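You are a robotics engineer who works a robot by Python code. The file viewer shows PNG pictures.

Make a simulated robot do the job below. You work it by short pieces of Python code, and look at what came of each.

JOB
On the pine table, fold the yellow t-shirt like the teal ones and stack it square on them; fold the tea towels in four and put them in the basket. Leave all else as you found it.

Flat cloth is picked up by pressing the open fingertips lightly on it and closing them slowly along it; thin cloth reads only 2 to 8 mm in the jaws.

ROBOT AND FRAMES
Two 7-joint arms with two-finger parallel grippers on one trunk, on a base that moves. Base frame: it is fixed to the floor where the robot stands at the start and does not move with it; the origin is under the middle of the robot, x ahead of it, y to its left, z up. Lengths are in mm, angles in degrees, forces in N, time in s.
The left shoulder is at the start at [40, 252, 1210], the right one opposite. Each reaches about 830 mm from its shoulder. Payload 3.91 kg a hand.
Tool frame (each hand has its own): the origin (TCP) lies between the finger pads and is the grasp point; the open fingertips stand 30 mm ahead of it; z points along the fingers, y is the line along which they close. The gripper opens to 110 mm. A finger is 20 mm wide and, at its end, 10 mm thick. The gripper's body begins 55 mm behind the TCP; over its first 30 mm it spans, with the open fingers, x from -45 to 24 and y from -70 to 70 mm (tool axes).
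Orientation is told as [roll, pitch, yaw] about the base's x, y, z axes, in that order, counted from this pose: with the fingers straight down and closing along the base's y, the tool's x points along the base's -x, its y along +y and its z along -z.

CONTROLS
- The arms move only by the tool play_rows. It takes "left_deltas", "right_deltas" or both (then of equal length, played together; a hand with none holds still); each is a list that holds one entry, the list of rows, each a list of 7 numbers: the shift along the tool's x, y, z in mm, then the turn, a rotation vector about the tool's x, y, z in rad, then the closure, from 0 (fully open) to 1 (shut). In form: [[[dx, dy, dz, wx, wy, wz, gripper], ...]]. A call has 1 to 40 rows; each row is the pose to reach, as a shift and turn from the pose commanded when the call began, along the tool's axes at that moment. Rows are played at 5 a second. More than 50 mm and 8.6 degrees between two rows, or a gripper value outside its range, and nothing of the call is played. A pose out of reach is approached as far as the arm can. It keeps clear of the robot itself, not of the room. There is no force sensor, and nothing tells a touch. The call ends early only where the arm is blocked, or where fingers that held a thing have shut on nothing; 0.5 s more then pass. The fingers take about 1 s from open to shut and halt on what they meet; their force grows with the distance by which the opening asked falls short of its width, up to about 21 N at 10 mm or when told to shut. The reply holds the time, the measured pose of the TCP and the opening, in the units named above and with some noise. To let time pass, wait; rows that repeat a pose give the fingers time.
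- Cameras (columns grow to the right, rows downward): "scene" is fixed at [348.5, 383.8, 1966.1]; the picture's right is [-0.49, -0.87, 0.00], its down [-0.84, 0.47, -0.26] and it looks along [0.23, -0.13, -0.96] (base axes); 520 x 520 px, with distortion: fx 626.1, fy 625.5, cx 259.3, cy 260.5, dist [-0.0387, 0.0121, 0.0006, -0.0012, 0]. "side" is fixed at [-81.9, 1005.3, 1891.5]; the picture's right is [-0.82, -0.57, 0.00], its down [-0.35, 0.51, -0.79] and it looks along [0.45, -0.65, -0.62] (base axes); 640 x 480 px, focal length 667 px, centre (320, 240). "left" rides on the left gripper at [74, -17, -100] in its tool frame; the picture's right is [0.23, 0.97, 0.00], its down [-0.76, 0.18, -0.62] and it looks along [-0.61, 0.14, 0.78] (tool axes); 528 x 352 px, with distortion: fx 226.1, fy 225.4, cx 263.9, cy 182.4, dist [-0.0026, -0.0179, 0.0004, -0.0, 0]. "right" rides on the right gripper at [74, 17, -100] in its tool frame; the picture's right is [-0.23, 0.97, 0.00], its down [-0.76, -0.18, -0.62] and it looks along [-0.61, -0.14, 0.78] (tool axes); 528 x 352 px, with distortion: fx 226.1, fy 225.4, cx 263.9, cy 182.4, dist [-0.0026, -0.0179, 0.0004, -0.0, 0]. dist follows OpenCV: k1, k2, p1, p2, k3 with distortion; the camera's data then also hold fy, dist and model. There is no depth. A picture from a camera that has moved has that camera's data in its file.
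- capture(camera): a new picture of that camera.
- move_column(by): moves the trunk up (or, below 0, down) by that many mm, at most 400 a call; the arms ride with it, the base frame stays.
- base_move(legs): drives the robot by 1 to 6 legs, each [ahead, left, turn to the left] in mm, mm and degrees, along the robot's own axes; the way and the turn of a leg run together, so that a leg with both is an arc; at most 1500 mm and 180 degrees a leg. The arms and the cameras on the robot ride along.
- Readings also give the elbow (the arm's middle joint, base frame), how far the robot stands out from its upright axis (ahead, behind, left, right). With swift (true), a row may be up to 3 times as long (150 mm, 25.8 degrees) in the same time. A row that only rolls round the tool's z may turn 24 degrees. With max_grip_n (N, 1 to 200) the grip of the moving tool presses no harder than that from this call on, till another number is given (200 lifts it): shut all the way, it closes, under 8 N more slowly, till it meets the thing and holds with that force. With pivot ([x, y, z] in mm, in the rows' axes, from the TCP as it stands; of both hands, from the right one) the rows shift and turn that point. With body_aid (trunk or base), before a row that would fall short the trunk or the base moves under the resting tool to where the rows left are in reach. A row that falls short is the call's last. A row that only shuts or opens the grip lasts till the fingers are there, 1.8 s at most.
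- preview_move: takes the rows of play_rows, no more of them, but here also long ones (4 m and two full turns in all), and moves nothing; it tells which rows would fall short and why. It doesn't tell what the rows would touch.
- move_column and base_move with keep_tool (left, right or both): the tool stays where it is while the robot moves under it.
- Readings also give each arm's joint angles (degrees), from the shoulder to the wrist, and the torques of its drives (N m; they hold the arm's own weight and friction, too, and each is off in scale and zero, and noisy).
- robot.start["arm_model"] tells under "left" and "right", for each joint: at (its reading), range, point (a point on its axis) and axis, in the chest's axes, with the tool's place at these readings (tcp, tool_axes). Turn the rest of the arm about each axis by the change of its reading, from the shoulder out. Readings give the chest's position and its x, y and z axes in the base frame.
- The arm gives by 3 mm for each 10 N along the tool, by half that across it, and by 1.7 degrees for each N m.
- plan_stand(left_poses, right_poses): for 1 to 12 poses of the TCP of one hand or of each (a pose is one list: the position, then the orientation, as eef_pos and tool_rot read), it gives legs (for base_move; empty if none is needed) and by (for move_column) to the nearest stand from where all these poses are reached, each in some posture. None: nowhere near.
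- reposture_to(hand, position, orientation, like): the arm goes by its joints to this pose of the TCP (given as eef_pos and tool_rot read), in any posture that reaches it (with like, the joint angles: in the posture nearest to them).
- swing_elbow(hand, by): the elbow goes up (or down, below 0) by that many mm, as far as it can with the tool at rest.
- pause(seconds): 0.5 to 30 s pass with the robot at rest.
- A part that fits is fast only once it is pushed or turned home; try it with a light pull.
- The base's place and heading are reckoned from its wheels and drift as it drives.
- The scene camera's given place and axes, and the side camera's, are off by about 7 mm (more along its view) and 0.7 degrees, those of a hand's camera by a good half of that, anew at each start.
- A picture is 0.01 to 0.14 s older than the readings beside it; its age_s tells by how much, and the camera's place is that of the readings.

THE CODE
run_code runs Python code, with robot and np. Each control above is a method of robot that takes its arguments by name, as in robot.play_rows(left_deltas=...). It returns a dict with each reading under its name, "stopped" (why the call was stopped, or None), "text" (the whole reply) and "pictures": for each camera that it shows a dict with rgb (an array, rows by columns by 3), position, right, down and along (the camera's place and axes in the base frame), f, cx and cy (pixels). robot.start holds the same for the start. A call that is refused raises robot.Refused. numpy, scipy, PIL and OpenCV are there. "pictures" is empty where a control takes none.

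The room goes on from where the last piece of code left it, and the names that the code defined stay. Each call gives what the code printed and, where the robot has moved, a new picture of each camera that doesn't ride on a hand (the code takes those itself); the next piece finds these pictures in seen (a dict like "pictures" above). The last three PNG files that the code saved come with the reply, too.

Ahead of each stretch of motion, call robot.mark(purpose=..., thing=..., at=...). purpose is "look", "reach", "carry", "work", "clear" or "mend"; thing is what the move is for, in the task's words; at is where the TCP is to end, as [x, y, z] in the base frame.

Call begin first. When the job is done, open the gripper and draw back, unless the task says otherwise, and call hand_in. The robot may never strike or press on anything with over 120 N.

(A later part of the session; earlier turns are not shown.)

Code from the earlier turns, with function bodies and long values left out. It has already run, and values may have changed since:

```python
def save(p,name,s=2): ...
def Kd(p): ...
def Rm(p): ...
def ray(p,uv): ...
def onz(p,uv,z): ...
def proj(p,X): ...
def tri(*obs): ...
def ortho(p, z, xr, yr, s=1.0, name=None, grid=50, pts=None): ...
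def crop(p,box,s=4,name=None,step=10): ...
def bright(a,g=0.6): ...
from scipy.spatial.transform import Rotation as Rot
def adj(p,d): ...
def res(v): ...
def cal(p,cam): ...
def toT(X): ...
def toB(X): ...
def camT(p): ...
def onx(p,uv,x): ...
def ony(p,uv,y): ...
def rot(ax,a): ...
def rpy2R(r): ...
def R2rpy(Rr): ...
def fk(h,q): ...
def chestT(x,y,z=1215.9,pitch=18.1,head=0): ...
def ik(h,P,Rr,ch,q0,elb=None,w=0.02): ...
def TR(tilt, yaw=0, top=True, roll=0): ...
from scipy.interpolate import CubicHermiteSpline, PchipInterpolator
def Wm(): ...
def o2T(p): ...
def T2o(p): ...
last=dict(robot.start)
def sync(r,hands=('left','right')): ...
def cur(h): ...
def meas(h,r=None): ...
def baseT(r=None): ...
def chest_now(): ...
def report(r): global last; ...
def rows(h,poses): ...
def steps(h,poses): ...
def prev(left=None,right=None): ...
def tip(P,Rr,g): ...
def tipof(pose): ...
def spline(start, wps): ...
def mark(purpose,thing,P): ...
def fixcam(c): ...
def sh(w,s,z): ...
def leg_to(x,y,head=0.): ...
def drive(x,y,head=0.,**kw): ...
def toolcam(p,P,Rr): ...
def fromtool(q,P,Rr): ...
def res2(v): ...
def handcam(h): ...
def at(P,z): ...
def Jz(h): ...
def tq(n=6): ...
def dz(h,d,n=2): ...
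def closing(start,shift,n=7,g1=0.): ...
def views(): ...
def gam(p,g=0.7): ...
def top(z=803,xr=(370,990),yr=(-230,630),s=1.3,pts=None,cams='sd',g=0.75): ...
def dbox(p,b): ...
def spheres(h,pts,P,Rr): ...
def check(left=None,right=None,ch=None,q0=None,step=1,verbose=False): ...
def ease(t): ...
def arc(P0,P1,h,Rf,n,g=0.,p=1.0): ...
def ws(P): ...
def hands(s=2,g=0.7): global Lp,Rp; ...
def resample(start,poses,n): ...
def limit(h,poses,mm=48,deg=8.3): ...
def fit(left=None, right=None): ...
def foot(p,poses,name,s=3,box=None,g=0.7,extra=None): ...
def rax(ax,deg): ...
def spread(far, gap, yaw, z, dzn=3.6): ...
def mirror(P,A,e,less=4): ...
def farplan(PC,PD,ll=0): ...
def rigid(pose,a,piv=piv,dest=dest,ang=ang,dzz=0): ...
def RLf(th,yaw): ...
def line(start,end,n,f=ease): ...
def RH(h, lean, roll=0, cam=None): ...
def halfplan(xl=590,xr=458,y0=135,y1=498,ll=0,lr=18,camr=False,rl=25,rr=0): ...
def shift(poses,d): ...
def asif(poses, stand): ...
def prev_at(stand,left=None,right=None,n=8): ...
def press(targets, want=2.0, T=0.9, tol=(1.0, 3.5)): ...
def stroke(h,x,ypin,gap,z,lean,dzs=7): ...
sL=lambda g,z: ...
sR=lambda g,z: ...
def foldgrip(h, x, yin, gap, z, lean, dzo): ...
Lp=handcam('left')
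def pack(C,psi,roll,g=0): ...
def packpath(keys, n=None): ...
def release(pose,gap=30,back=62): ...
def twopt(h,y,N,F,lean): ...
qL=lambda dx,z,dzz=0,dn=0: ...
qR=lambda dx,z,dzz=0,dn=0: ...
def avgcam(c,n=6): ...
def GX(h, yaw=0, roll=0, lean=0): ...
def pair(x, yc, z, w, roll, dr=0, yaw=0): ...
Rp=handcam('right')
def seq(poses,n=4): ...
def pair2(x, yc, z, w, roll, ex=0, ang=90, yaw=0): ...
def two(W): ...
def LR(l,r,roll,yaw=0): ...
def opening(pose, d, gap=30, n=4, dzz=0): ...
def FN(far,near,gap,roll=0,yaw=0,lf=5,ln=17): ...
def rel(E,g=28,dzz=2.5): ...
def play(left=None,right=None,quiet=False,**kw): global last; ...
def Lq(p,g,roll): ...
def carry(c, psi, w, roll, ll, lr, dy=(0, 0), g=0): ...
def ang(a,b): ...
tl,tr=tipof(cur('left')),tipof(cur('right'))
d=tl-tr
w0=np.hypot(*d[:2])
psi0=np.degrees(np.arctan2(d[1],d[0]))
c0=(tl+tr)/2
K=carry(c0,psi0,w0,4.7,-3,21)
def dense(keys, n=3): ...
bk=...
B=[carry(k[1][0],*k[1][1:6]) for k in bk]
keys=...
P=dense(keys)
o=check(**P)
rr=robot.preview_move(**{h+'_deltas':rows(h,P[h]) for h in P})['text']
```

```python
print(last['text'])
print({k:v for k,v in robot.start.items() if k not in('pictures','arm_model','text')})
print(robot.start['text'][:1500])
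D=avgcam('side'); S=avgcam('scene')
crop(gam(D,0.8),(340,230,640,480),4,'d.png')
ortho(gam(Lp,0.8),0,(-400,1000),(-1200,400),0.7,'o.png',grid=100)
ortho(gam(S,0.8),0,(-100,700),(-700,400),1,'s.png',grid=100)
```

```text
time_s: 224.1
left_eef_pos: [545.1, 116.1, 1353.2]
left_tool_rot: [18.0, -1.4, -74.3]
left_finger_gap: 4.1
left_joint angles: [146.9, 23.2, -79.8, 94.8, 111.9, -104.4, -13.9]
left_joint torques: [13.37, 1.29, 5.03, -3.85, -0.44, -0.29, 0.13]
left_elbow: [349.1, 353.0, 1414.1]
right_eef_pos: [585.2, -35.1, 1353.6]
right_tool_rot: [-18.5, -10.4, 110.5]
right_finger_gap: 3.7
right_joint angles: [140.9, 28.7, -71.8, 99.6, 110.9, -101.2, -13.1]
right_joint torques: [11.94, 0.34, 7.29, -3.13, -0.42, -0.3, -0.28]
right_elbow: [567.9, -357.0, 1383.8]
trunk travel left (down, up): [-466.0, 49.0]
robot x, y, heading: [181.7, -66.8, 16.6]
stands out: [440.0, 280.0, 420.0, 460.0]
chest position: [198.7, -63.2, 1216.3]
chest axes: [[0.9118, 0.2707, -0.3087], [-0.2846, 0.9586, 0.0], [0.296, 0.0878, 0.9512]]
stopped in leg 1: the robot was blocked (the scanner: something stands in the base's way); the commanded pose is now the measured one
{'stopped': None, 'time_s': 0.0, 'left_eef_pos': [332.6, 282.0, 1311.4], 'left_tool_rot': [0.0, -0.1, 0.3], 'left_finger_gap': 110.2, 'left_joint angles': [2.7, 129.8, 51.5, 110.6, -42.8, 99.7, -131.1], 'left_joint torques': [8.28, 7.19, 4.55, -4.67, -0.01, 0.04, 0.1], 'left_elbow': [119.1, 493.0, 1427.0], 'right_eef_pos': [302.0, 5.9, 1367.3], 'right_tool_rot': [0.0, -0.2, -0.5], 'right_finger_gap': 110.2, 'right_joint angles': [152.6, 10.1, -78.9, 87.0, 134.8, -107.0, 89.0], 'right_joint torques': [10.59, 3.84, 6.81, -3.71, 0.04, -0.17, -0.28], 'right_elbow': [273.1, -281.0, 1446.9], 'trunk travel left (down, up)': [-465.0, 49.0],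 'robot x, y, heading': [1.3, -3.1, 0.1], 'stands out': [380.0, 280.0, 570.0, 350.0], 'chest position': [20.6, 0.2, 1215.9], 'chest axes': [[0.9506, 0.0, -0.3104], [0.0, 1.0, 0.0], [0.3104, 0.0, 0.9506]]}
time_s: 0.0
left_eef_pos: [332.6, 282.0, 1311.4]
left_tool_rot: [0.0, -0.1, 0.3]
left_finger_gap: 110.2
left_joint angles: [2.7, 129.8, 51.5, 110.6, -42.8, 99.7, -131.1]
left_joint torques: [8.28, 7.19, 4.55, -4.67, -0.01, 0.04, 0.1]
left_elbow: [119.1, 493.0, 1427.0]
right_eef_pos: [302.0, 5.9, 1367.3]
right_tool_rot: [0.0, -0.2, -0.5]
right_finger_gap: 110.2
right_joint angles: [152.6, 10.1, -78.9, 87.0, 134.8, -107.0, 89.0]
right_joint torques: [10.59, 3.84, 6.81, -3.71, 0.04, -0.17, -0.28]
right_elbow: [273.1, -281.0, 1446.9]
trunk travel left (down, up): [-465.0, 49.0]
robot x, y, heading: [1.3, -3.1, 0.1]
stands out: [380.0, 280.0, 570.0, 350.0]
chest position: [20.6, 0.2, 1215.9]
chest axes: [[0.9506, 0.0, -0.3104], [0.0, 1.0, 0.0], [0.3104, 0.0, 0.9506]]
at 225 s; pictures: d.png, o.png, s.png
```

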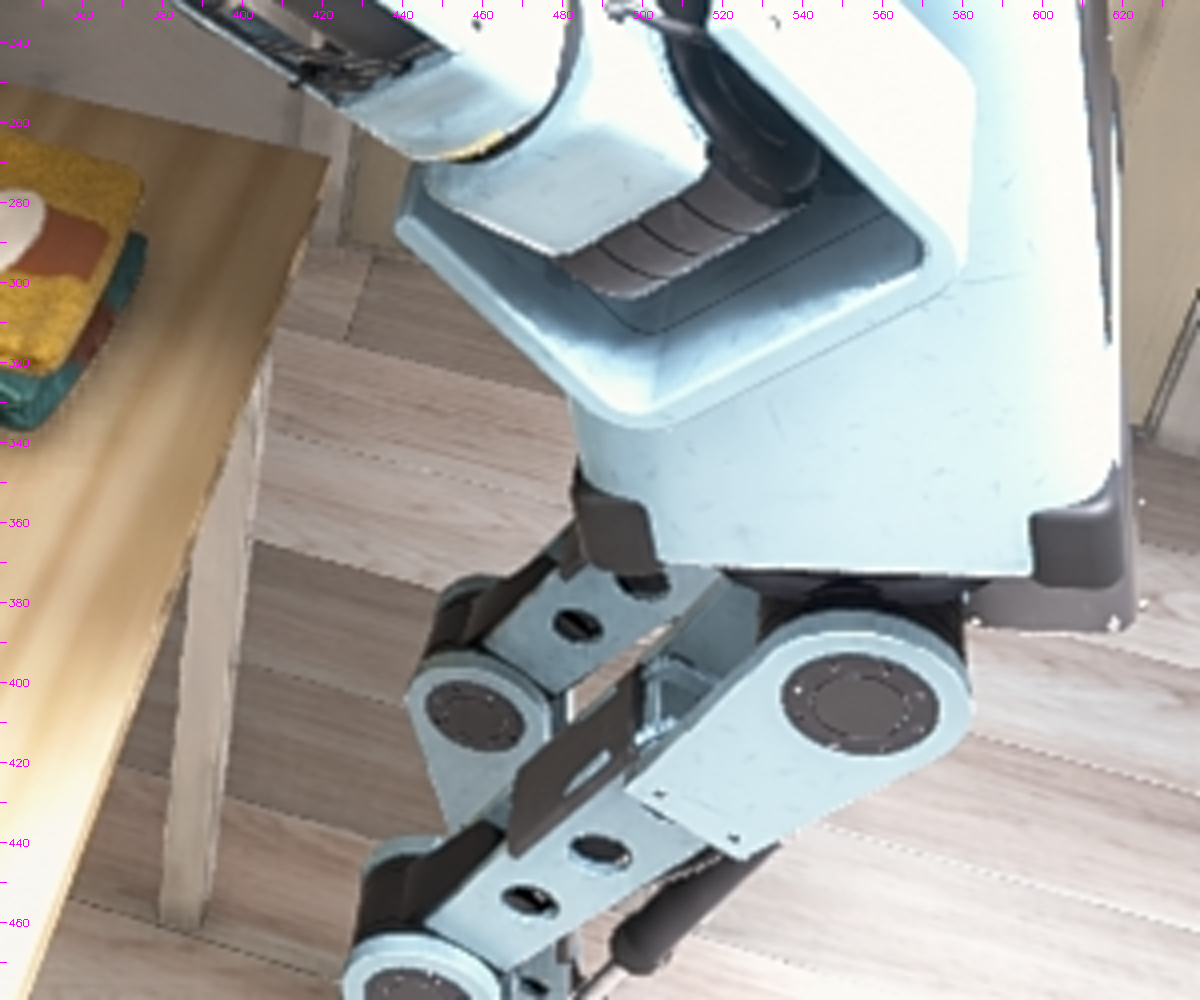

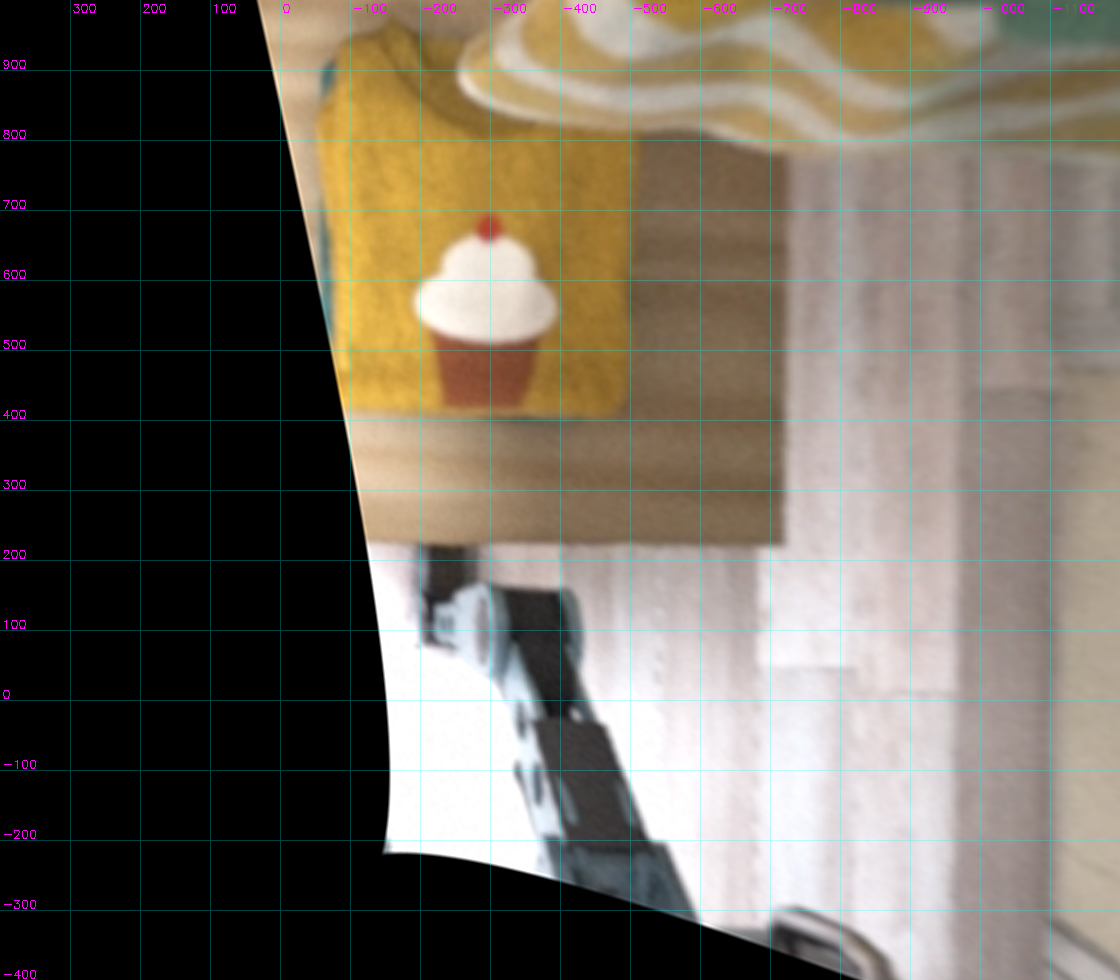

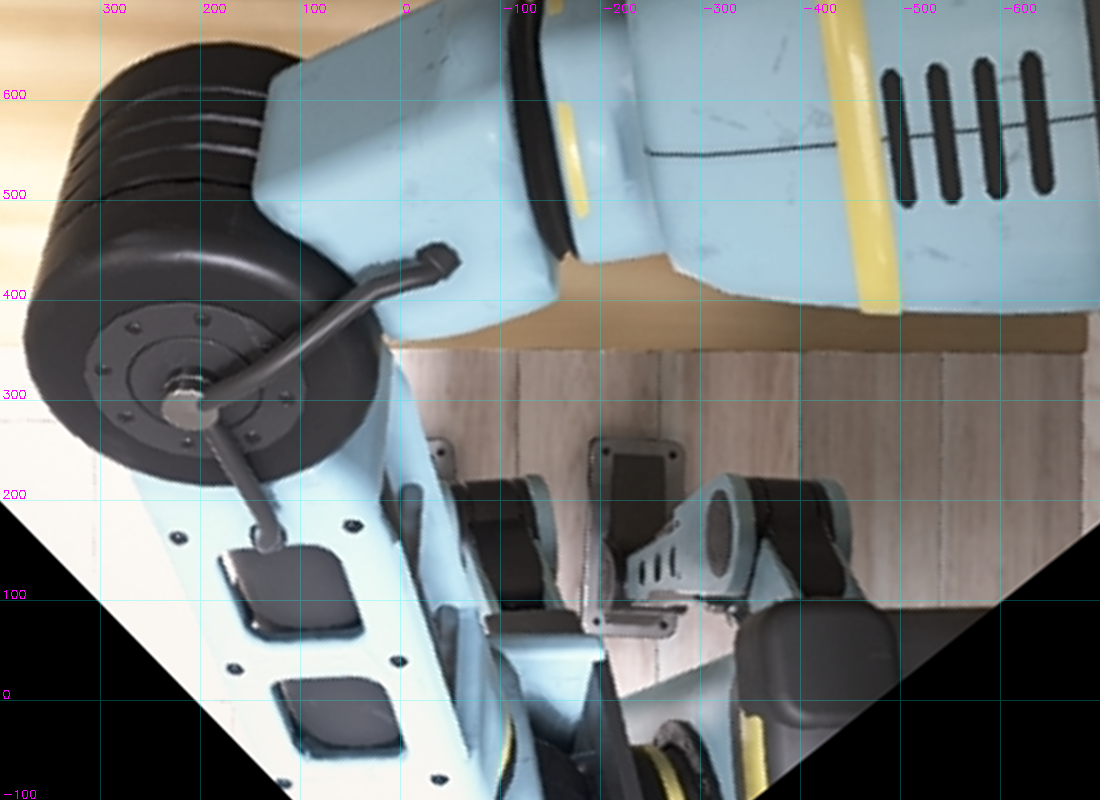

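```python
bk=[((730,-312,1372),58),((850,-312,1372),68),((905,-312,1285),45),((862,-312,1225),28),((820,-312,1168),10)]
B=[carry(c,90,w0,ro,1,8) for c,ro in bk]
q0={h:last[h+'_joint angles'] for h in('left','right')}
for st in [(124,-312,0),(130,-340,0),(150,-400,7),(200,-480,14),(160,-110,-16),(180,-60,-18)]:
    for z in (1216,1262):
        print('==',st,z)
        o2=check(seq([b[0] for b in B],3),seq([b[1] for b in B],3),ch=chestT(st[0],st[1],z=z,head=st[2]),q0=q0)
    print(prev_at(st,seq([b[0] for b in B],4),seq([b[1] for b in B],4),n=10))
```

```text
== (124, -312, 0) 1216
left ikerr 19.2 {'shelf': (81, 'body', 12), 'upper': (58, 'wrist', 4), 'wall': (89, 'body', 6), 'table': (397, 'upper', 12), 'basket': (-10, 'body', 12)} qmin [122. -10. -96.  11.  60. -95. -70.] qmax [146.  22. -71.  88.  78. -63. -22.]
right ikerr 13.5 {'shelf': (81, 'body', 12), 'upper': (59, 'body', 1), 'wall': (89, 'body', 6), 'table': (446, 'body', 12), 'basket': (-10, 'body', 12)} qmin [122.  -8. -88.  11.  59. -93. -73.] qmax [140.  26. -77.  90.  86. -60. -26.]
arm-arm (75, 'body', 'body', 0)
== (124, -312, 0) 1262
left ikerr 10.3 {'shelf': (81, 'body', 12), 'upper': (58, 'wrist', 4), 'wall': (89, 'body', 6), 'table': (434, 'upper', 12), 'basket': (-10, 'body', 12)} qmin [119. -10. -97.  11.  54. -91. -69.] qmax [142.  24. -82.  95.  83. -62. -17.]
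right ikerr 4.6 {'shelf': (81, 'body', 12), 'upper': (59, 'body', 1), 'wall': (89, 'body', 6), 'table': (446, 'body', 12), 'basket': (-10, 'body', 12)} qmin [119.  -8. -89.  11.  54. -90. -72.] qmax [136.  28. -78.  97.  86. -59. -21.]
arm-arm (75, 'body', 'body', 0)
left hand would fall short: row 18, 19, 20, 21, 22, 23, 24, 25, 26 (row 18: the arm is stretched; short by 11.0 mm and 3.0 degrees; no clear posture reaches the last pose from here; it does with the base 100.0 mm ahead and 0.0 to 
== (130, -340, 0) 1216
left ikerr 8.8 {'shelf': (81, 'body', 12), 'upper': (58, 'wrist', 4), 'wall': (89, 'body', 6), 'table': (396, 'upper', 12), 'basket': (-10, 'body', 12)} qmin [123.  -8. -95.  11.  59. -95. -72.] qmax [145.  27. -81.  92.  84. -63. -23.]
right ikerr 14.4 {'shelf': (81, 'body', 12), 'upper': (59, 'body', 1), 'wall': (89, 'body', 6), 'table': (446, 'body', 12), 'basket': (-10, 'body', 12)} qmin [123. -10. -89.  11.  59. -92. -71.] qmax [141.  22. -77.  89.  86. -61. -23.]
arm-arm (75, 'body', 'body', 0)
== (130, -340, 0) 1262
left ikerr 0.0 {'shelf': (81, 'body', 12), 'upper': (58, 'wrist', 4), 'wall': (89, 'body', 6), 'table': (433, 'upper', 12), 'basket': (-10, 'body', 12)} qmin [120.  -6. -96.  15.  54. -92. -69.] qmax [141.  29. -86.  98.  88. -63. -18.]
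right ikerr 5.6 {'shelf': (81, 'body', 12), 'upper': (59, 'wrist', 4), 'wall': (89, 'body', 6), 'table': (446, 'body', 12), 'basket': (-10, 'body', 12)} qmin [119. -10. -90.  11.  53. -89. -69.] qmax [137.  24. -78.  96.  86. -60. -18.]
arm-arm (75, 'body', 'body', 0)
left hand would fall short: row 23, 24, 25, 26 (row 23: the arm is stretched; short by 6.0 mm and 2.0 degrees; no clear posture reaches the last pose from here; it does with the base 100.0 mm ahead and 0.0 to the left; it does wit
== (150, -400, 7) 1216
left ikerr 9.1 {'shelf': (81, 'body', 12), 'upper': (58, 'wrist', 4), 'wall': (89, 'body', 6), 'table': (398, 'upper', 12), 'basket': (-10, 'body', 12)} qmin [123.  -9. -92.  11.  61. -95. -77.] qmax [144.  28. -80.  93.  85. -60. -28.]
right ikerr 0.0 {'shelf': (81, 'body', 12), 'upper': (59, 'wrist', 4), 'wall': (89, 'body', 6), 'table': (446, 'body', 12), 'basket': (-10, 'body', 12)} qmin [122.   1. -91.  33.  56. -94. -51.] qmax [143.  22. -81.  93.  90. -68. -15.]
arm-arm (75, 'body', 'body', 0)
== (150, -400, 7) 1262
left ikerr 0.1 {'shelf': (81, 'body', 12), 'upper': (58, 'wrist', 4), 'wall': (89, 'body', 6), 'table': (434, 'upper', 12), 'basket': (-10, 'body', 12)} qmin [120.  -9. -93.  13.  55. -92. -76.] qmax [140.  31. -86. 100.  88. -59. -23.]
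right ikerr 0.0 {'shelf': (81, 'body', 12), 'upper': (59, 'wrist', 4), 'wall': (89, 'body', 6), 'table': (446, 'body', 12), 'basket': (-10, 'body', 12)} qmin [118.   5. -92.  42.  51. -90. -47.] qmax [139.  24. -83. 100.  89. -67. -10.]
arm-arm (75, 'body', 'body', 0)
left hand would fall short: row 23, 24, 25, 26 (row 23: the arm is stretched; short by 6.0 mm and 2.0 degrees; no clear posture reaches the last pose from here; it does with the base 100.0 mm ahead and 0.0 to the left; it does wit
== (200, -480, 14) 1216
left ikerr 0.0 {'shelf': (81, 'body', 12), 'upper': (58, 'wrist', 4), 'wall': (89, 'body', 6), 'table': (394, 'upper', 12), 'basket': (-10, 'body', 12)} qmin [124.   2. -87.  34.  63. -96. -72.] qmax [142.  35. -84.  99.  93. -58. -35.]
right ikerr 0.0 {'shelf': (81, 'body', 12), 'upper': (59, 'wrist', 4), 'wall': (89, 'body', 6), 'table': (446, 'body', 12), 'basket': (-10, 'body', 12)} qmin [123.  10. -94.  56.  56. -93. -30.] qmax [147.  17. -85.  96.  93. -77.  -4.]
arm-arm (75, 'body', 'body', 0)
== (200, -480, 14) 1262
left ikerr 0.0 {'shelf': (81, 'body', 12), 'upper': (58, 'wrist', 4), 'wall': (89, 'body', 6), 'table': (432, 'upper', 12), 'basket': (-10, 'body', 12)} qmin [120.   6. -89.  42.  57. -91. -67.] qmax [138.  38. -86. 106.  92. -57. -30.]
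right ikerr 0.0 {'shelf': (81, 'body', 12), 'upper': (59, 'wrist', 4), 'wall': (89, 'body', 6), 'table': (446, 'body', 12), 'basket': (-10, 'body', 12)} qmin [119.  12. -96.  62.  52. -93. -27.] qmax [143.  19. -86. 102.  91. -75.   1.]
arm-arm (75, 'body', 'body', 0)
every row is in reach
== (160, -110, -16) 1216
left ikerr 4.7 {'shelf': (81, 'body', 12), 'upper': (58, 'wrist', 4), 'wall': (89, 'body', 6), 'table': (369, 'upper', 12), 'basket': (-10, 'body', 12)} qmin [ 124.  -13. -104.   11.   61.  -97.  -51.] qmax [151.   8. -87.  80.  88. -75.  -7.]
right ikerr 30.4 {'shelf': (81, 'body', 12), 'upper': (59, 'body', 1), 'wall': (89, 'body', 6), 'table': (411, 'upper', 12), 'basket': (-10, 'body', 12)} qmin [122.  -6. -79.  11.  73. -92. -93.] qmax [133.  34. -74.  88.  91. -50. -51.]
arm-arm (75, 'body', 'body', 0)
== (160, -110, -16) 1262
left ikerr 0.0 {'shelf': (81, 'body', 12), 'upper': (58, 'wrist', 4), 'wall': (89, 'body', 6), 'table': (413, 'upper', 0), 'basket': (-10, 'body', 12)} qmin [ 120.   -6. -105.   26.   57.  -93.  -43.] qmax [147.  10. -90.  87.  90. -74.  -1.]
right ikerr 21.7 {'shelf': (81, 'body', 12), 'upper': (59, 'body', 1), 'wall': (89, 'body', 6), 'table': (445, 'upper', 12), 'basket': (-10, 'body', 12)} qmin [118.  -6. -81.  11.  68. -90. -93.] qmax [129.  37. -74.  94.  88. -48. -46.]
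arm-arm (75, 'body', 'body', 0)
left hand would fall short: row 24, 25, 26 (row 24: the arm is stretched; short by 7.0 mm and 2.0 degrees; no clear posture reaches the last pose from here; it does with the base 100.0 mm ahead and 0.0 to the left; it does with th
== (180, -60, -18) 1216
left ikerr 9.0 {'shelf': (81, 'body', 12), 'upper': (58, 'wrist', 4), 'wall': (89, 'body', 6), 'table': (362, 'upper', 12), 'basket': (-10, 'body', 12)} qmin [ 124.  -17. -106.   11.   63.  -97.  -46.] qmax [152.   1. -83.  74.  84. -76.  -5.]
right ikerr 26.5 {'shelf': (81, 'body', 12), 'upper': (59, 'body', 1), 'wall': (89, 'body', 6), 'table': (404, 'upper', 12), 'basket': (-10, 'body', 12)} qmin [122.  -3. -79.  11.  77. -93. -97.] qmax [132.  38. -73.  88.  91. -50. -57.]
arm-arm (75, 'body', 'body', 0)
== (180, -60, -18) 1262
left ikerr 0.0 {'shelf': (81, 'body', 12), 'upper': (58, 'wrist', 4), 'wall': (89, 'body', 6), 'table': (407, 'upper', 12), 'basket': (-10, 'body', 12)} qmin [ 121.  -14. -107.   14.   60.  -93.  -44.] qmax [148.   3. -91.  81.  90. -75.   1.]
right ikerr 17.8 {'shelf': (81, 'body', 12), 'upper': (59, 'body', 1), 'wall': (89, 'body', 6), 'table': (439, 'upper', 12), 'basket': (-10, 'body', 12)} qmin [118.  -3. -78.  11.  72. -91. -98.] qmax [128.  41. -73.  94.  89. -47. -53.]
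arm-arm (75, 'body', 'body', 0)
left hand would fall short: row 18, 19, 20, 21, 22, 23, 24, 25, 26 (row 18: the arm would meet the robot's body; short by 11.0 mm and 3.0 degrees; no clear posture reaches the last pose from here; it does with the base 100.0 mm ah
at 225 s; pictures: scene, side
```

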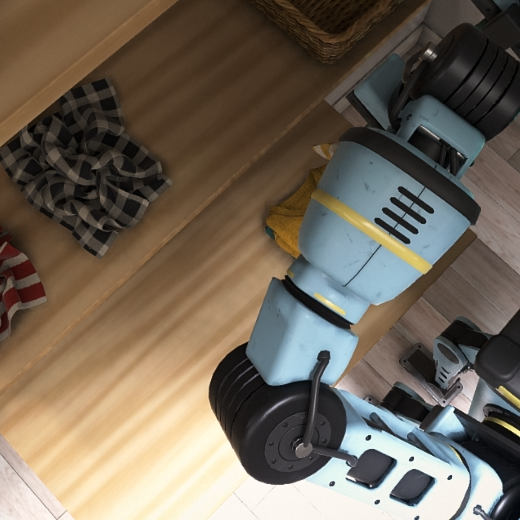

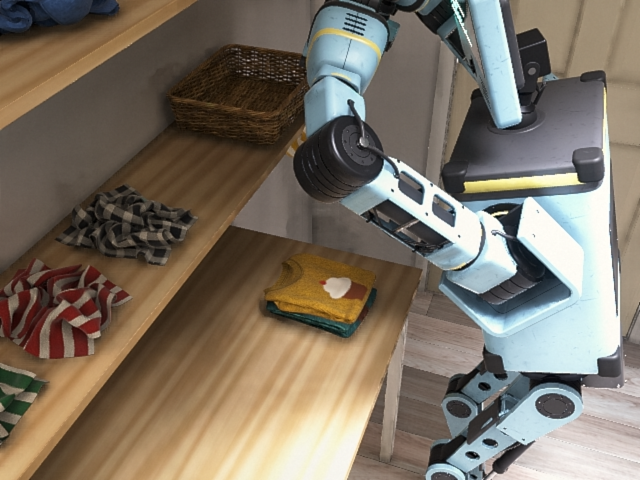

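```python
crop(gam(D,0.6),(160,35,335,155),6,'d.png')
crop(gam(Rp,0.6),(0,0,210,140),5,'r.png')
crop(gam(Lp,0.6),(280,145,440,265),6,'l.png')
```

```text
at 225 s; pictures: d.png, r.png, l.png
```

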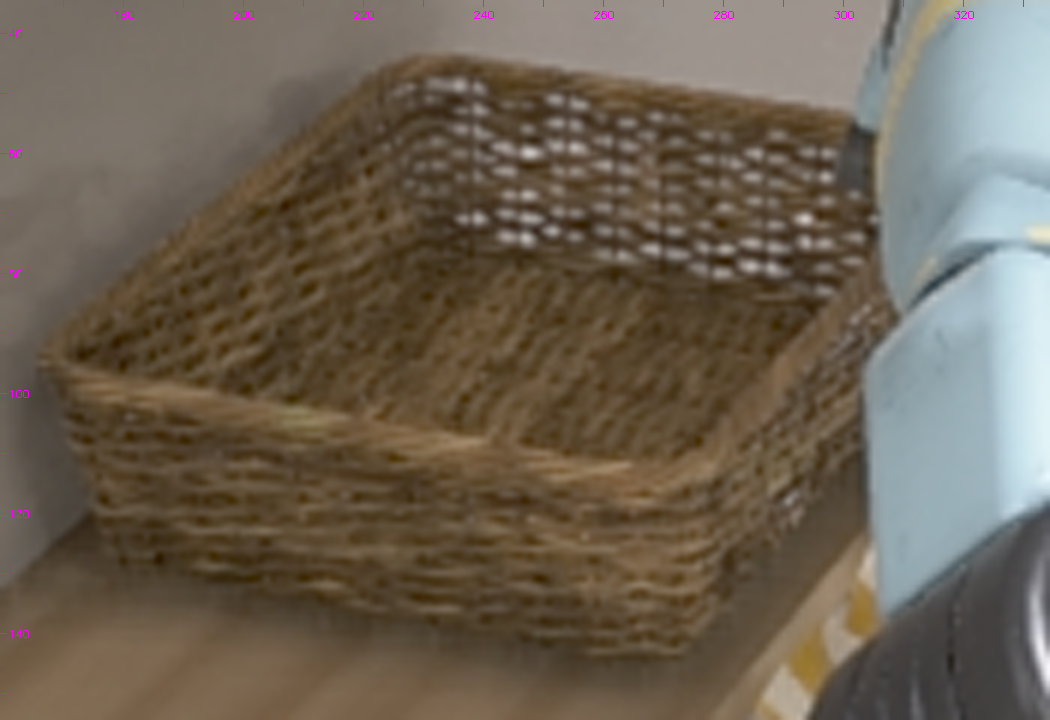

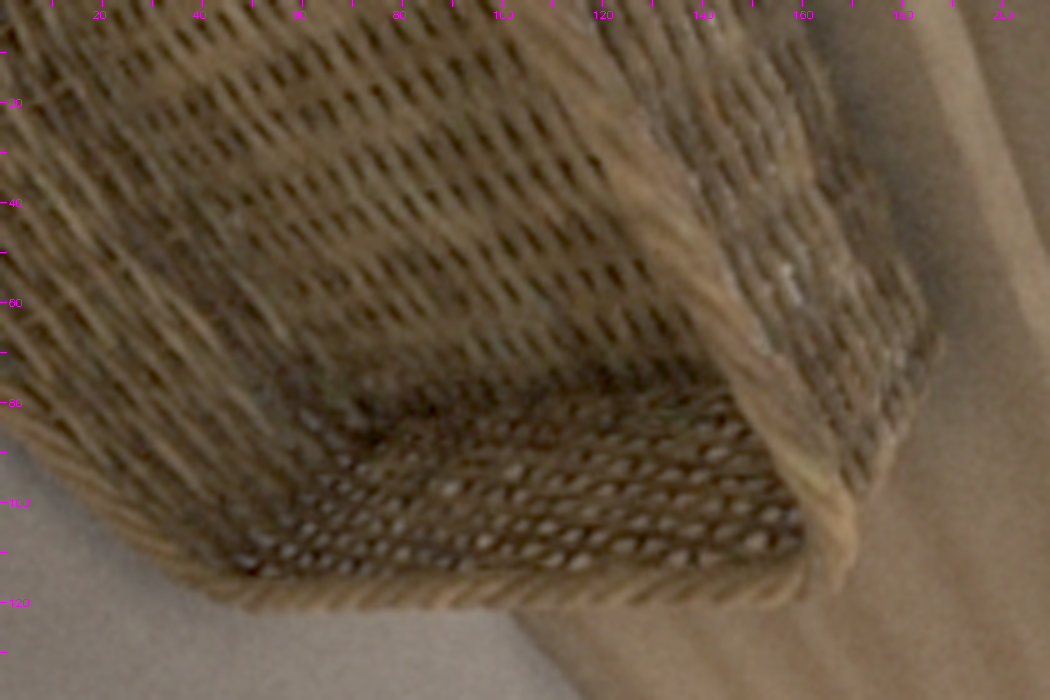

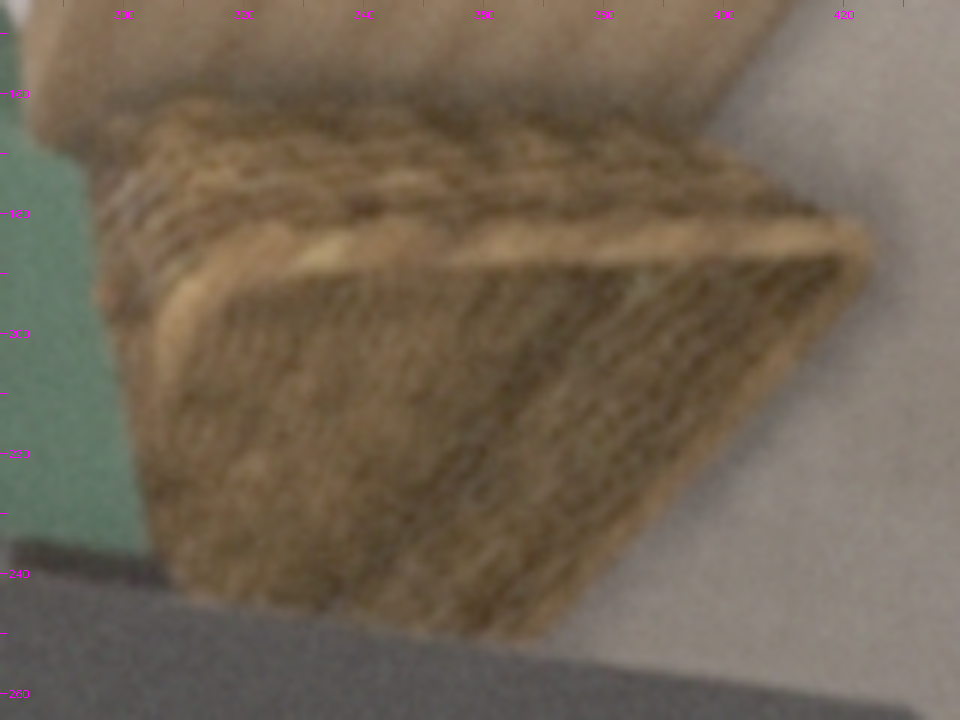

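```python
print('front-left corner',tri((Lp,(314,190)),(Rp,(165,115))),tri((D,(272,114)),(Rp,(165,115))),tri((D,(272,114)),(Lp,(314,190))))
print('far-left corner',tri((Lp,(421,185)),(Rp,(46,118))),tri((D,(169,95)),(Rp,(46,118))))
for z in (1230,1238,1245):
    print(z,'front rim',[onz(Rp,uv,z)[:2].round().tolist() for uv in [(112,10),(138,52),(160,90)]],'left rim R',onz(Rp,(110,117),z)[:2].round(),'left rim L',onz(Lp,(360,185),z)[:2].round(),'far rim',onz(Rp,(15,92),z)[:2].round(),onz(Lp,(395,220),z)[:2].round(),'D right rim',onz(D,(270,51),z)[:2].round(),'D left',onz(D,(220,105),z)[:2].round(),'D front',onz(D,(292,95),z)[:2].round())
print('floor far edge',onz(Rp,(55,65),1158).round(),onz(Lp,(358,222),1158).round(),'floor left edge',onz(Rp,(110,77),1158).round(),'floor right',onz(D,(270,79),1158).round())
print('shelf edge',onz(Rp,(198,25),1150).round(),'table corner',onz(Lp,(120,119),802).round())
```

```text
front-left corner (array([ 713. , -158.8, 1241. ]), [3.4, 3.4]) (array([ 716.9, -157. , 1239.4]), [1.9, 1.9]) (array([ 719.7, -167.5, 1230.9]), [1.2, 1.2])
far-left corner (array([ 947.9, -156.5, 1240. ]), [0.9, 0.9]) (array([ 956.4, -155. , 1238.8]), [3.2, 3.2])
1230 front rim [[718.0, -259.0], [716.0, -223.0], [716.0, -182.0]] left rim R [ 825. -148.] left rim L [ 808. -160.] far rim [ 981. -199.] [ 991. -279.] D right rim [ 858. -479.] D left [ 844. -171.] D front [ 715. -268.]
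1238 front rim [[710.0, -260.0], [708.0, -225.0], [708.0, -186.0]] left rim R [ 813. -154.] left rim L [ 797. -153.] far rim [ 962. -202.] [ 973. -267.] D right rim [ 850. -461.] D left [ 836. -157.] D front [ 709. -253.]
1245 front rim [[703.0, -261.0], [701.0, -227.0], [701.0, -190.0]] left rim R [ 802. -159.] left rim L [ 787. -146.] far rim [ 945. -205.] [ 957. -256.] D right rim [ 843. -446.] D left [ 829. -145.] D front [ 704. -240.]
floor far edge [ 968. -201. 1158.] [ 994. -376. 1158.] floor left edge [ 869. -171. 1158.] floor right [ 859. -472. 1158.]
shelf edge [ 690. -217. 1150.] table corner [ 385. -292.  802.]
at 225 s; pictures: none, as the robot has not moved
```

```python
def drive2(pts,head=0.):
    b=baseT(); legs=[]; p=b[:2].copy(); h=b[2]
    for i,q in enumerate(pts):
        d=(rot('z',-h)@np.array([q[0]-p[0],q[1]-p[1],0]))[:2]; t=(head-h) if i==len(pts)-1 else 0.
        if abs(t)>1e-3:
            th=np.radians(t); d=np.linalg.solve(np.array([[np.sin(th),-(1-np.cos(th))],[1-np.cos(th),np.sin(th)]])/th,d)
        legs.append([float(d[0]),float(d[1]),float(t)]); p=np.array(q,float)
    print(np.round(legs,1)); r=robot.base_move(legs=legs); sync(r); report(r); return r
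mark('carry','tea towel (yellow stripes)',[520,-309,1353])
r=drive2([(116,-165),(116,-309)]); hands(2,0.7)
```

```text
[[ -44.8  -53.7    0. ]
 [  -1.  -144.    -0.8]]
t 227.8 stopped None base [ 1.090e+02 -3.066e+02 -2.000e-01] chest z 1216.3
  left tip [ 525.1 -233.  1324.8] err [0. 0. 0.] ang 0.0 gap 4.1 elb [ 395.   50. 1414.] q [ 147   23  -80   95  112 -104  -14] tq [13.31, 1.53, 5.1, -3.75, -0.42, -0.2, 0.13]
  right tip [ 520.8 -382.8 1325.3] err [0. 0. 0.] ang 0.0 gap 3.7 elb [ 403. -692. 1384.] q [ 141   29  -72  100  111 -101  -13] tq [12.39, 0.67, 7.38, -2.78, -0.34, -0.34, -0.33]
at 228 s; pictures: scene, side, l.png, r.png
```

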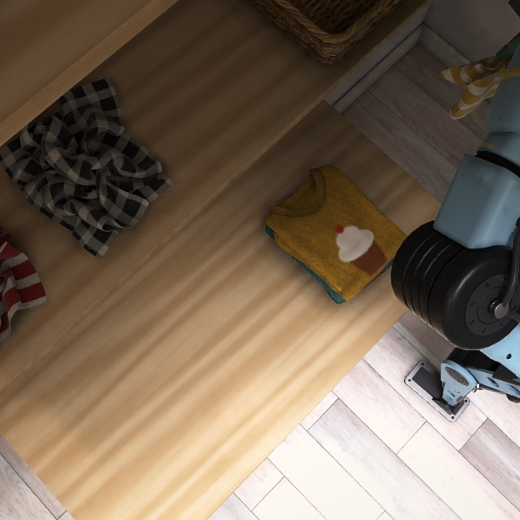

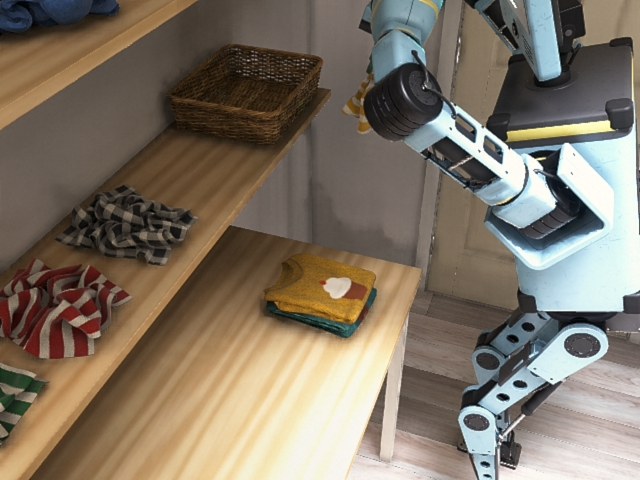

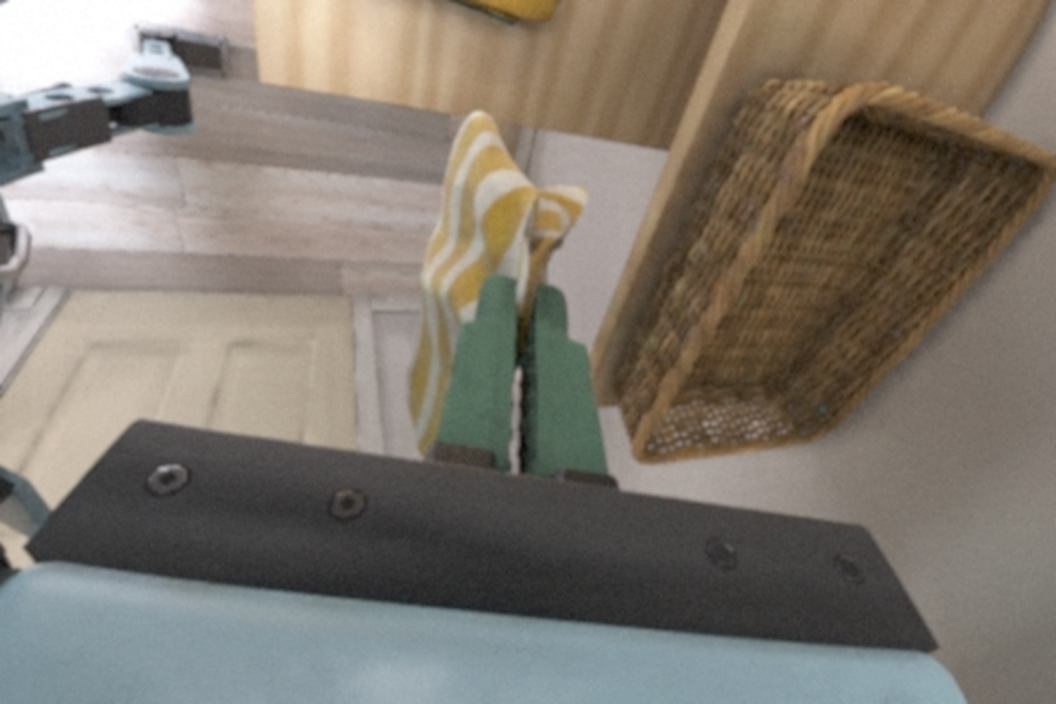

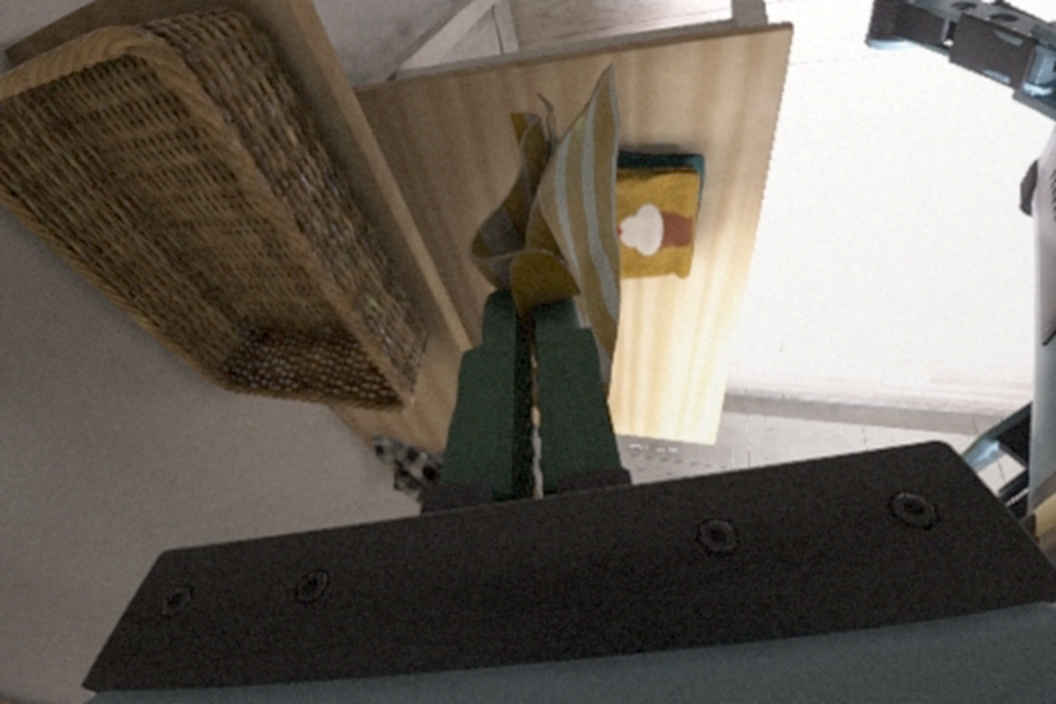

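```python
h2=lambda uv: np.array(uv)/2-0.25
print('FL',tri((Lp,h2((852,94))),(Rp,h2((404,402)))),'FR',tri((Lp,h2((641,452))),(Rp,h2((140,38)))))
print('BL',tri((Lp,h2((1054,168))),(Rp,h2((226,384)))))
print('front rim L',[onz(Lp,h2(uv),1238)[:2].round().tolist() for uv in [(795,175),(735,280),(675,380)]],'R',[onz(Rp,h2(uv),1238)[:2].round().tolist() for uv in [(215,130),(290,240),(360,335)]])
print('table corner',onz(Lp,h2((259,81)),802).round(),onz(Rp,h2((791,27)),802).round())
S=avgcam('scene'); D=avgcam('side')
print('near leaf',tri((Lp,h2((476,114))),(S,(455,116))),'far leaf',tri((Lp,h2((586,196))),(S,(443,72))))
crop(gam(S,0.6),(420,20,520,130),7,'s.png')
```

```text
FL (array([ 728. , -156.6, 1229.7]), [0.7, 0.7]) FR (array([ 725.3, -463.8, 1232.3]), [0.7, 0.7])
BL (array([ 963.8, -158.2, 1235.8]), [2.7, 2.7])
front rim L [[712.0, -200.0], [712.0, -270.0], [710.0, -363.0]] R [[710.0, -420.0], [712.0, -351.0], [711.0, -263.0]]
table corner [ 385. -294.  802.] [ 390. -297.  802.]
near leaf (array([ 531.5, -203.4, 1209.5]), [0.6, 0.6]) far leaf (array([ 581.6, -223.2, 1241.6]), [1.5, 1.5])
at 228 s; pictures: s.png
```

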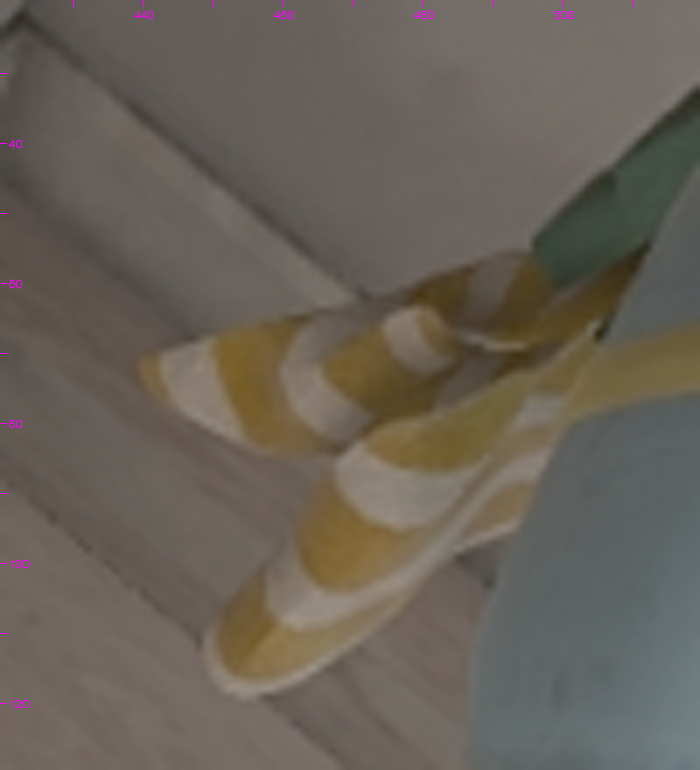

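```python
def state():
    tl,tr=tipof(cur('left')),tipof(cur('right')); d=tl-tr
    return (tl+tr)/2,np.degrees(np.arctan2(d[1],d[0])),np.hypot(*d[:2])
c1,ps1,w1=state(); print(c1,ps1,w1)
for h in('left','right'): print(Rot.from_matrix(cur(h)[1]@GX(h,0,18,1 if h=='left' else 10).T).as_rotvec(degrees=True).round(1))
k_in=[(0,(c1,ps1,w1,18,1,10,-0.3,-0.3)),(1.3,((655,-310,1378),90,152,52,3,9,0,0)),(1.0,((790,-310,1376),90,152,66,5,8,0,0)),(1.1,((880,-310,1305),90,152,50,6,8,0,0))]
k_dn=[(0,k_in[-1][1]),(0.8,((862,-310,1240),90,152,34,6,8,0,0)),(1.0,((820,-310,1180),90,152,18,6,8,0,0))]
P=dense(k_in); 
def dense0(keys):
    ts=np.cumsum([k[0] for k in keys]); A=np.array([np.hstack(k[1]) for k in keys],float)
    d=PchipInterpolator(ts,A).derivative()(ts); d[0]=0; d[-1]=0; f=CubicHermiteSpline(ts,A,d)
    N=int(round((ts[-1]-ts[0])*5)); out=[carry(a[:3],*a[3:8],dy=a[8:10]) for a in f(np.linspace(ts[0],ts[-1],N+1)[1:])]
    return {'left':[o[0] for o in out],'right':[o[1] for o in out]}
Q=dense0(k_dn); A={h:P[h]+Q[h] for h in P}; o=check(**A); prev(**A)
def rimclear(poses,fx=711,bx=968,ly=-154,ry=-465,z=1238):
    # least distance of gripper body, fingers and camera from the rim (a tube of 7 mm radius)
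    t=np.linspace(0,1,60)[:,None]; C=np.array([[fx,ly,z],[bx,ly,z],[bx,ry,z],[fx,ry,z],[fx,ly,z]],float)
    rim=np.vstack([C[i]+(C[i+1]-C[i])*t for i in range(4)]); best=(1e9,)
    for i,(Pp,Rr,g) in enumerate(poses):
        q=(rim-Pp)@Rr
        for nm,lo,hi in[('body',(-48,-70,-140),(26,70,-55)),('finger',(-14,-g/2-20,-55),(14,g/2+20,30)),('cam',(24,-40,-135),(100,40,-78))]:
            d=np.linalg.norm(np.maximum(np.maximum(np.array(lo)-q,q-np.array(hi)),0),axis=1).min()-7
            if d<best[0]: best=(round(d),nm,i)
    return best
print(rimclear(A['left']),rimclear(A['right']))
```

```text
[ 522.94561621 -307.87881564 1325.04724937] 88.36440610348966 149.83548342209133
[-0.4  0.  -0.6]
[ 0.9 -0.2  0.6]
left ikerr 3.7 {'shelf': (83, 'body', 25), 'upper': (57, 'wrist', 14), 'wall': (109, 'body', 21), 'table': (402, 'upper', 24), 'basket': (-8, 'body', 25)} qmin [ 124.   -9.  -91.   11.   62. -104.  -71.] qmax [149.  24. -79.  95. 110. -64. -16.]
right ikerr 0.3 {'shelf': (83, 'body', 25), 'upper': (57, 'wrist', 14), 'wall': (109, 'body', 21), 'table': (447, 'body', 25), 'basket': (-8, 'body', 25)} qmin [ 124.  -10.  -85.    5.   60. -102.  -75.] qmax [143.  29. -73.  99. 109. -64. -12.]
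arm-arm (76, 'body', 'body', 0)
left rows 26 max step [28.6  7. ]
right rows 26 max step [28.5  7. ]
left hand would fall short: row 22, 23, 24, 25, 26 (row 22: the arm is stretched; short by 14.0 mm and 4.0 degrees; no clear posture reaches the last pose from here; it does with the base 100.0 mm ahead and 0.0 to the left; it does with the tool turned by [4.0, -14.0, 1.0] degrees about the base axes; with body_aid the robot looks for a place from which the rows are in reach)
(9, 'body', 25) (9, 'body', 25)
at 228 s; pictures: scene, side
```

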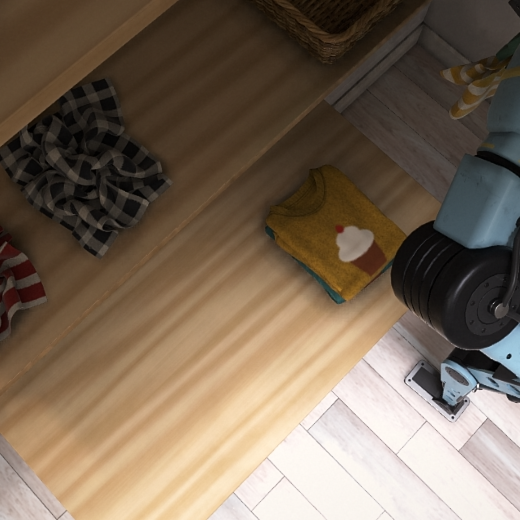

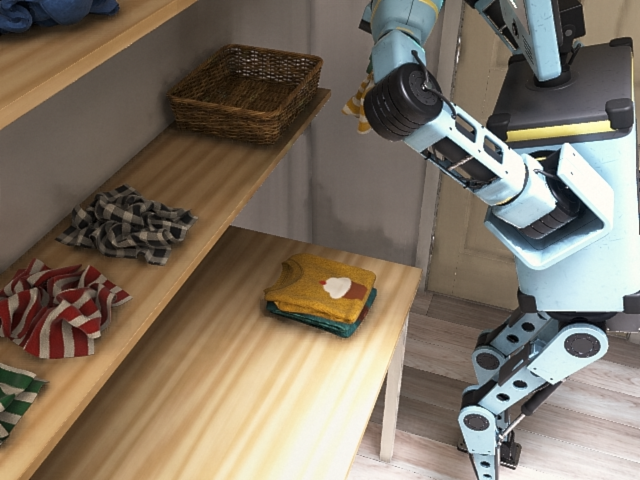

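```python
def wristdist(h,pose,ch):
    q,e,pts=ik(h,pose[0],pose[1],ch,np.array([130,15,-85,60,75,-85,-40.])); return e,q[3]
chn=chest_now()
for zt in (1170,1185,1200,1220,1245,1280):
    row=[]
    for xt in (800,815,830,850,870,890):
        ok=[th for th in range(4,66,2) if (lambda K: max(wristdist('left',K[0],chn)[0],wristdist('right',K[1],chn)[0])<0.5 and min(wristdist('left',K[0],chn)[1],wristdist('right',K[1],chn)[1])>24 and min(rimclear([K[0]])[0],rimclear([K[1]])[0])>=7)(carry((xt,-310,zt),90,152,th,9,9))]
        row.append((xt,(ok[0],ok[-1]) if ok else None))
    print(zt,row)
```

```text
1170 [(800, None), (815, None), (830, None), (850, None), (870, None), (890, None)]
1185 [(800, None), (815, None), (830, (24, 26)), (850, (28, 28)), (870, None), (890, None)]
1200 [(800, (16, 20)), (815, (20, 22)), (830, (24, 30)), (850, (30, 36)), (870, (34, 38)), (890, None)]
1220 [(800, (18, 34)), (815, (22, 30)), (830, (26, 36)), (850, (32, 46)), (870, (36, 50)), (890, (42, 48))]
1245 [(800, (22, 52)), (815, (24, 44)), (830, (28, 48)), (850, (34, 56)), (870, (38, 60)), (890, (44, 62))]
1280 [(800, (24, 64)), (815, (28, 64)), (830, (32, 64)), (850, (36, 64)), (870, (42, 64)), (890, (48, 64))]
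at 228 s; pictures: none, as the robot has not moved
```

```python
k_in=[(0,(c1,ps1,w1,18,1,10,1.0,2.2)),(1.3,((655,-310,1378),90,152,52,5,9,0,0)),(1.0,((790,-310,1376),90,152,66,8,9,0,0)),(1.1,((882,-310,1296),90,152,52,9,9,0,0))]
k_dn=[(0,k_in[-1][1]),(0.8,((862,-310,1235),90,152,38,9,9,0,0)),(1.0,((822,-310,1192),90,152,22.5,9,9,0,0))]
P=dense(k_in); Q=dense0(k_dn); A={h:P[h]+Q[h] for h in P}
rr=robot.preview_move(**{h+'_deltas':rows(h,A[h]) for h in A})['text']; print(rr, rimclear(A['left']),rimclear(A['right']))
if 'every row' in rr:
    mark('carry','tea towel (yellow stripes)',[812,-310,1220]); r=play(**P); hands(2,0.6)
```

```text
every row is in reach (8, 'body', 25) (8, 'body', 25)
t 232.3 stopped None base [ 1.090e+02 -3.067e+02 -2.000e-01] chest z 1216.3
  left tip [ 881.8 -234.3 1295.8] err [-0.2 -0.3 -0.2] ang 0.1 gap 3.7 elb [ 465.  -44. 1326.] q [128   7 -86  43  75 -62 -54] tq [20.68, 2.16, 4.24, -0.89, -0.6, 0.47, 0.15]
  right tip [ 881.5 -385.4 1295.8] err [-0.5  0.5 -0.2] ang 0.3 gap 3.7 elb [ 467. -576. 1319.] q [126   8 -82  44  72 -63 -55] tq [20.15, 2.96, 6.25, 0.19, -0.74, 0.45, -0.26]
at 233 s; pictures: scene, side, l.png, r.png
```

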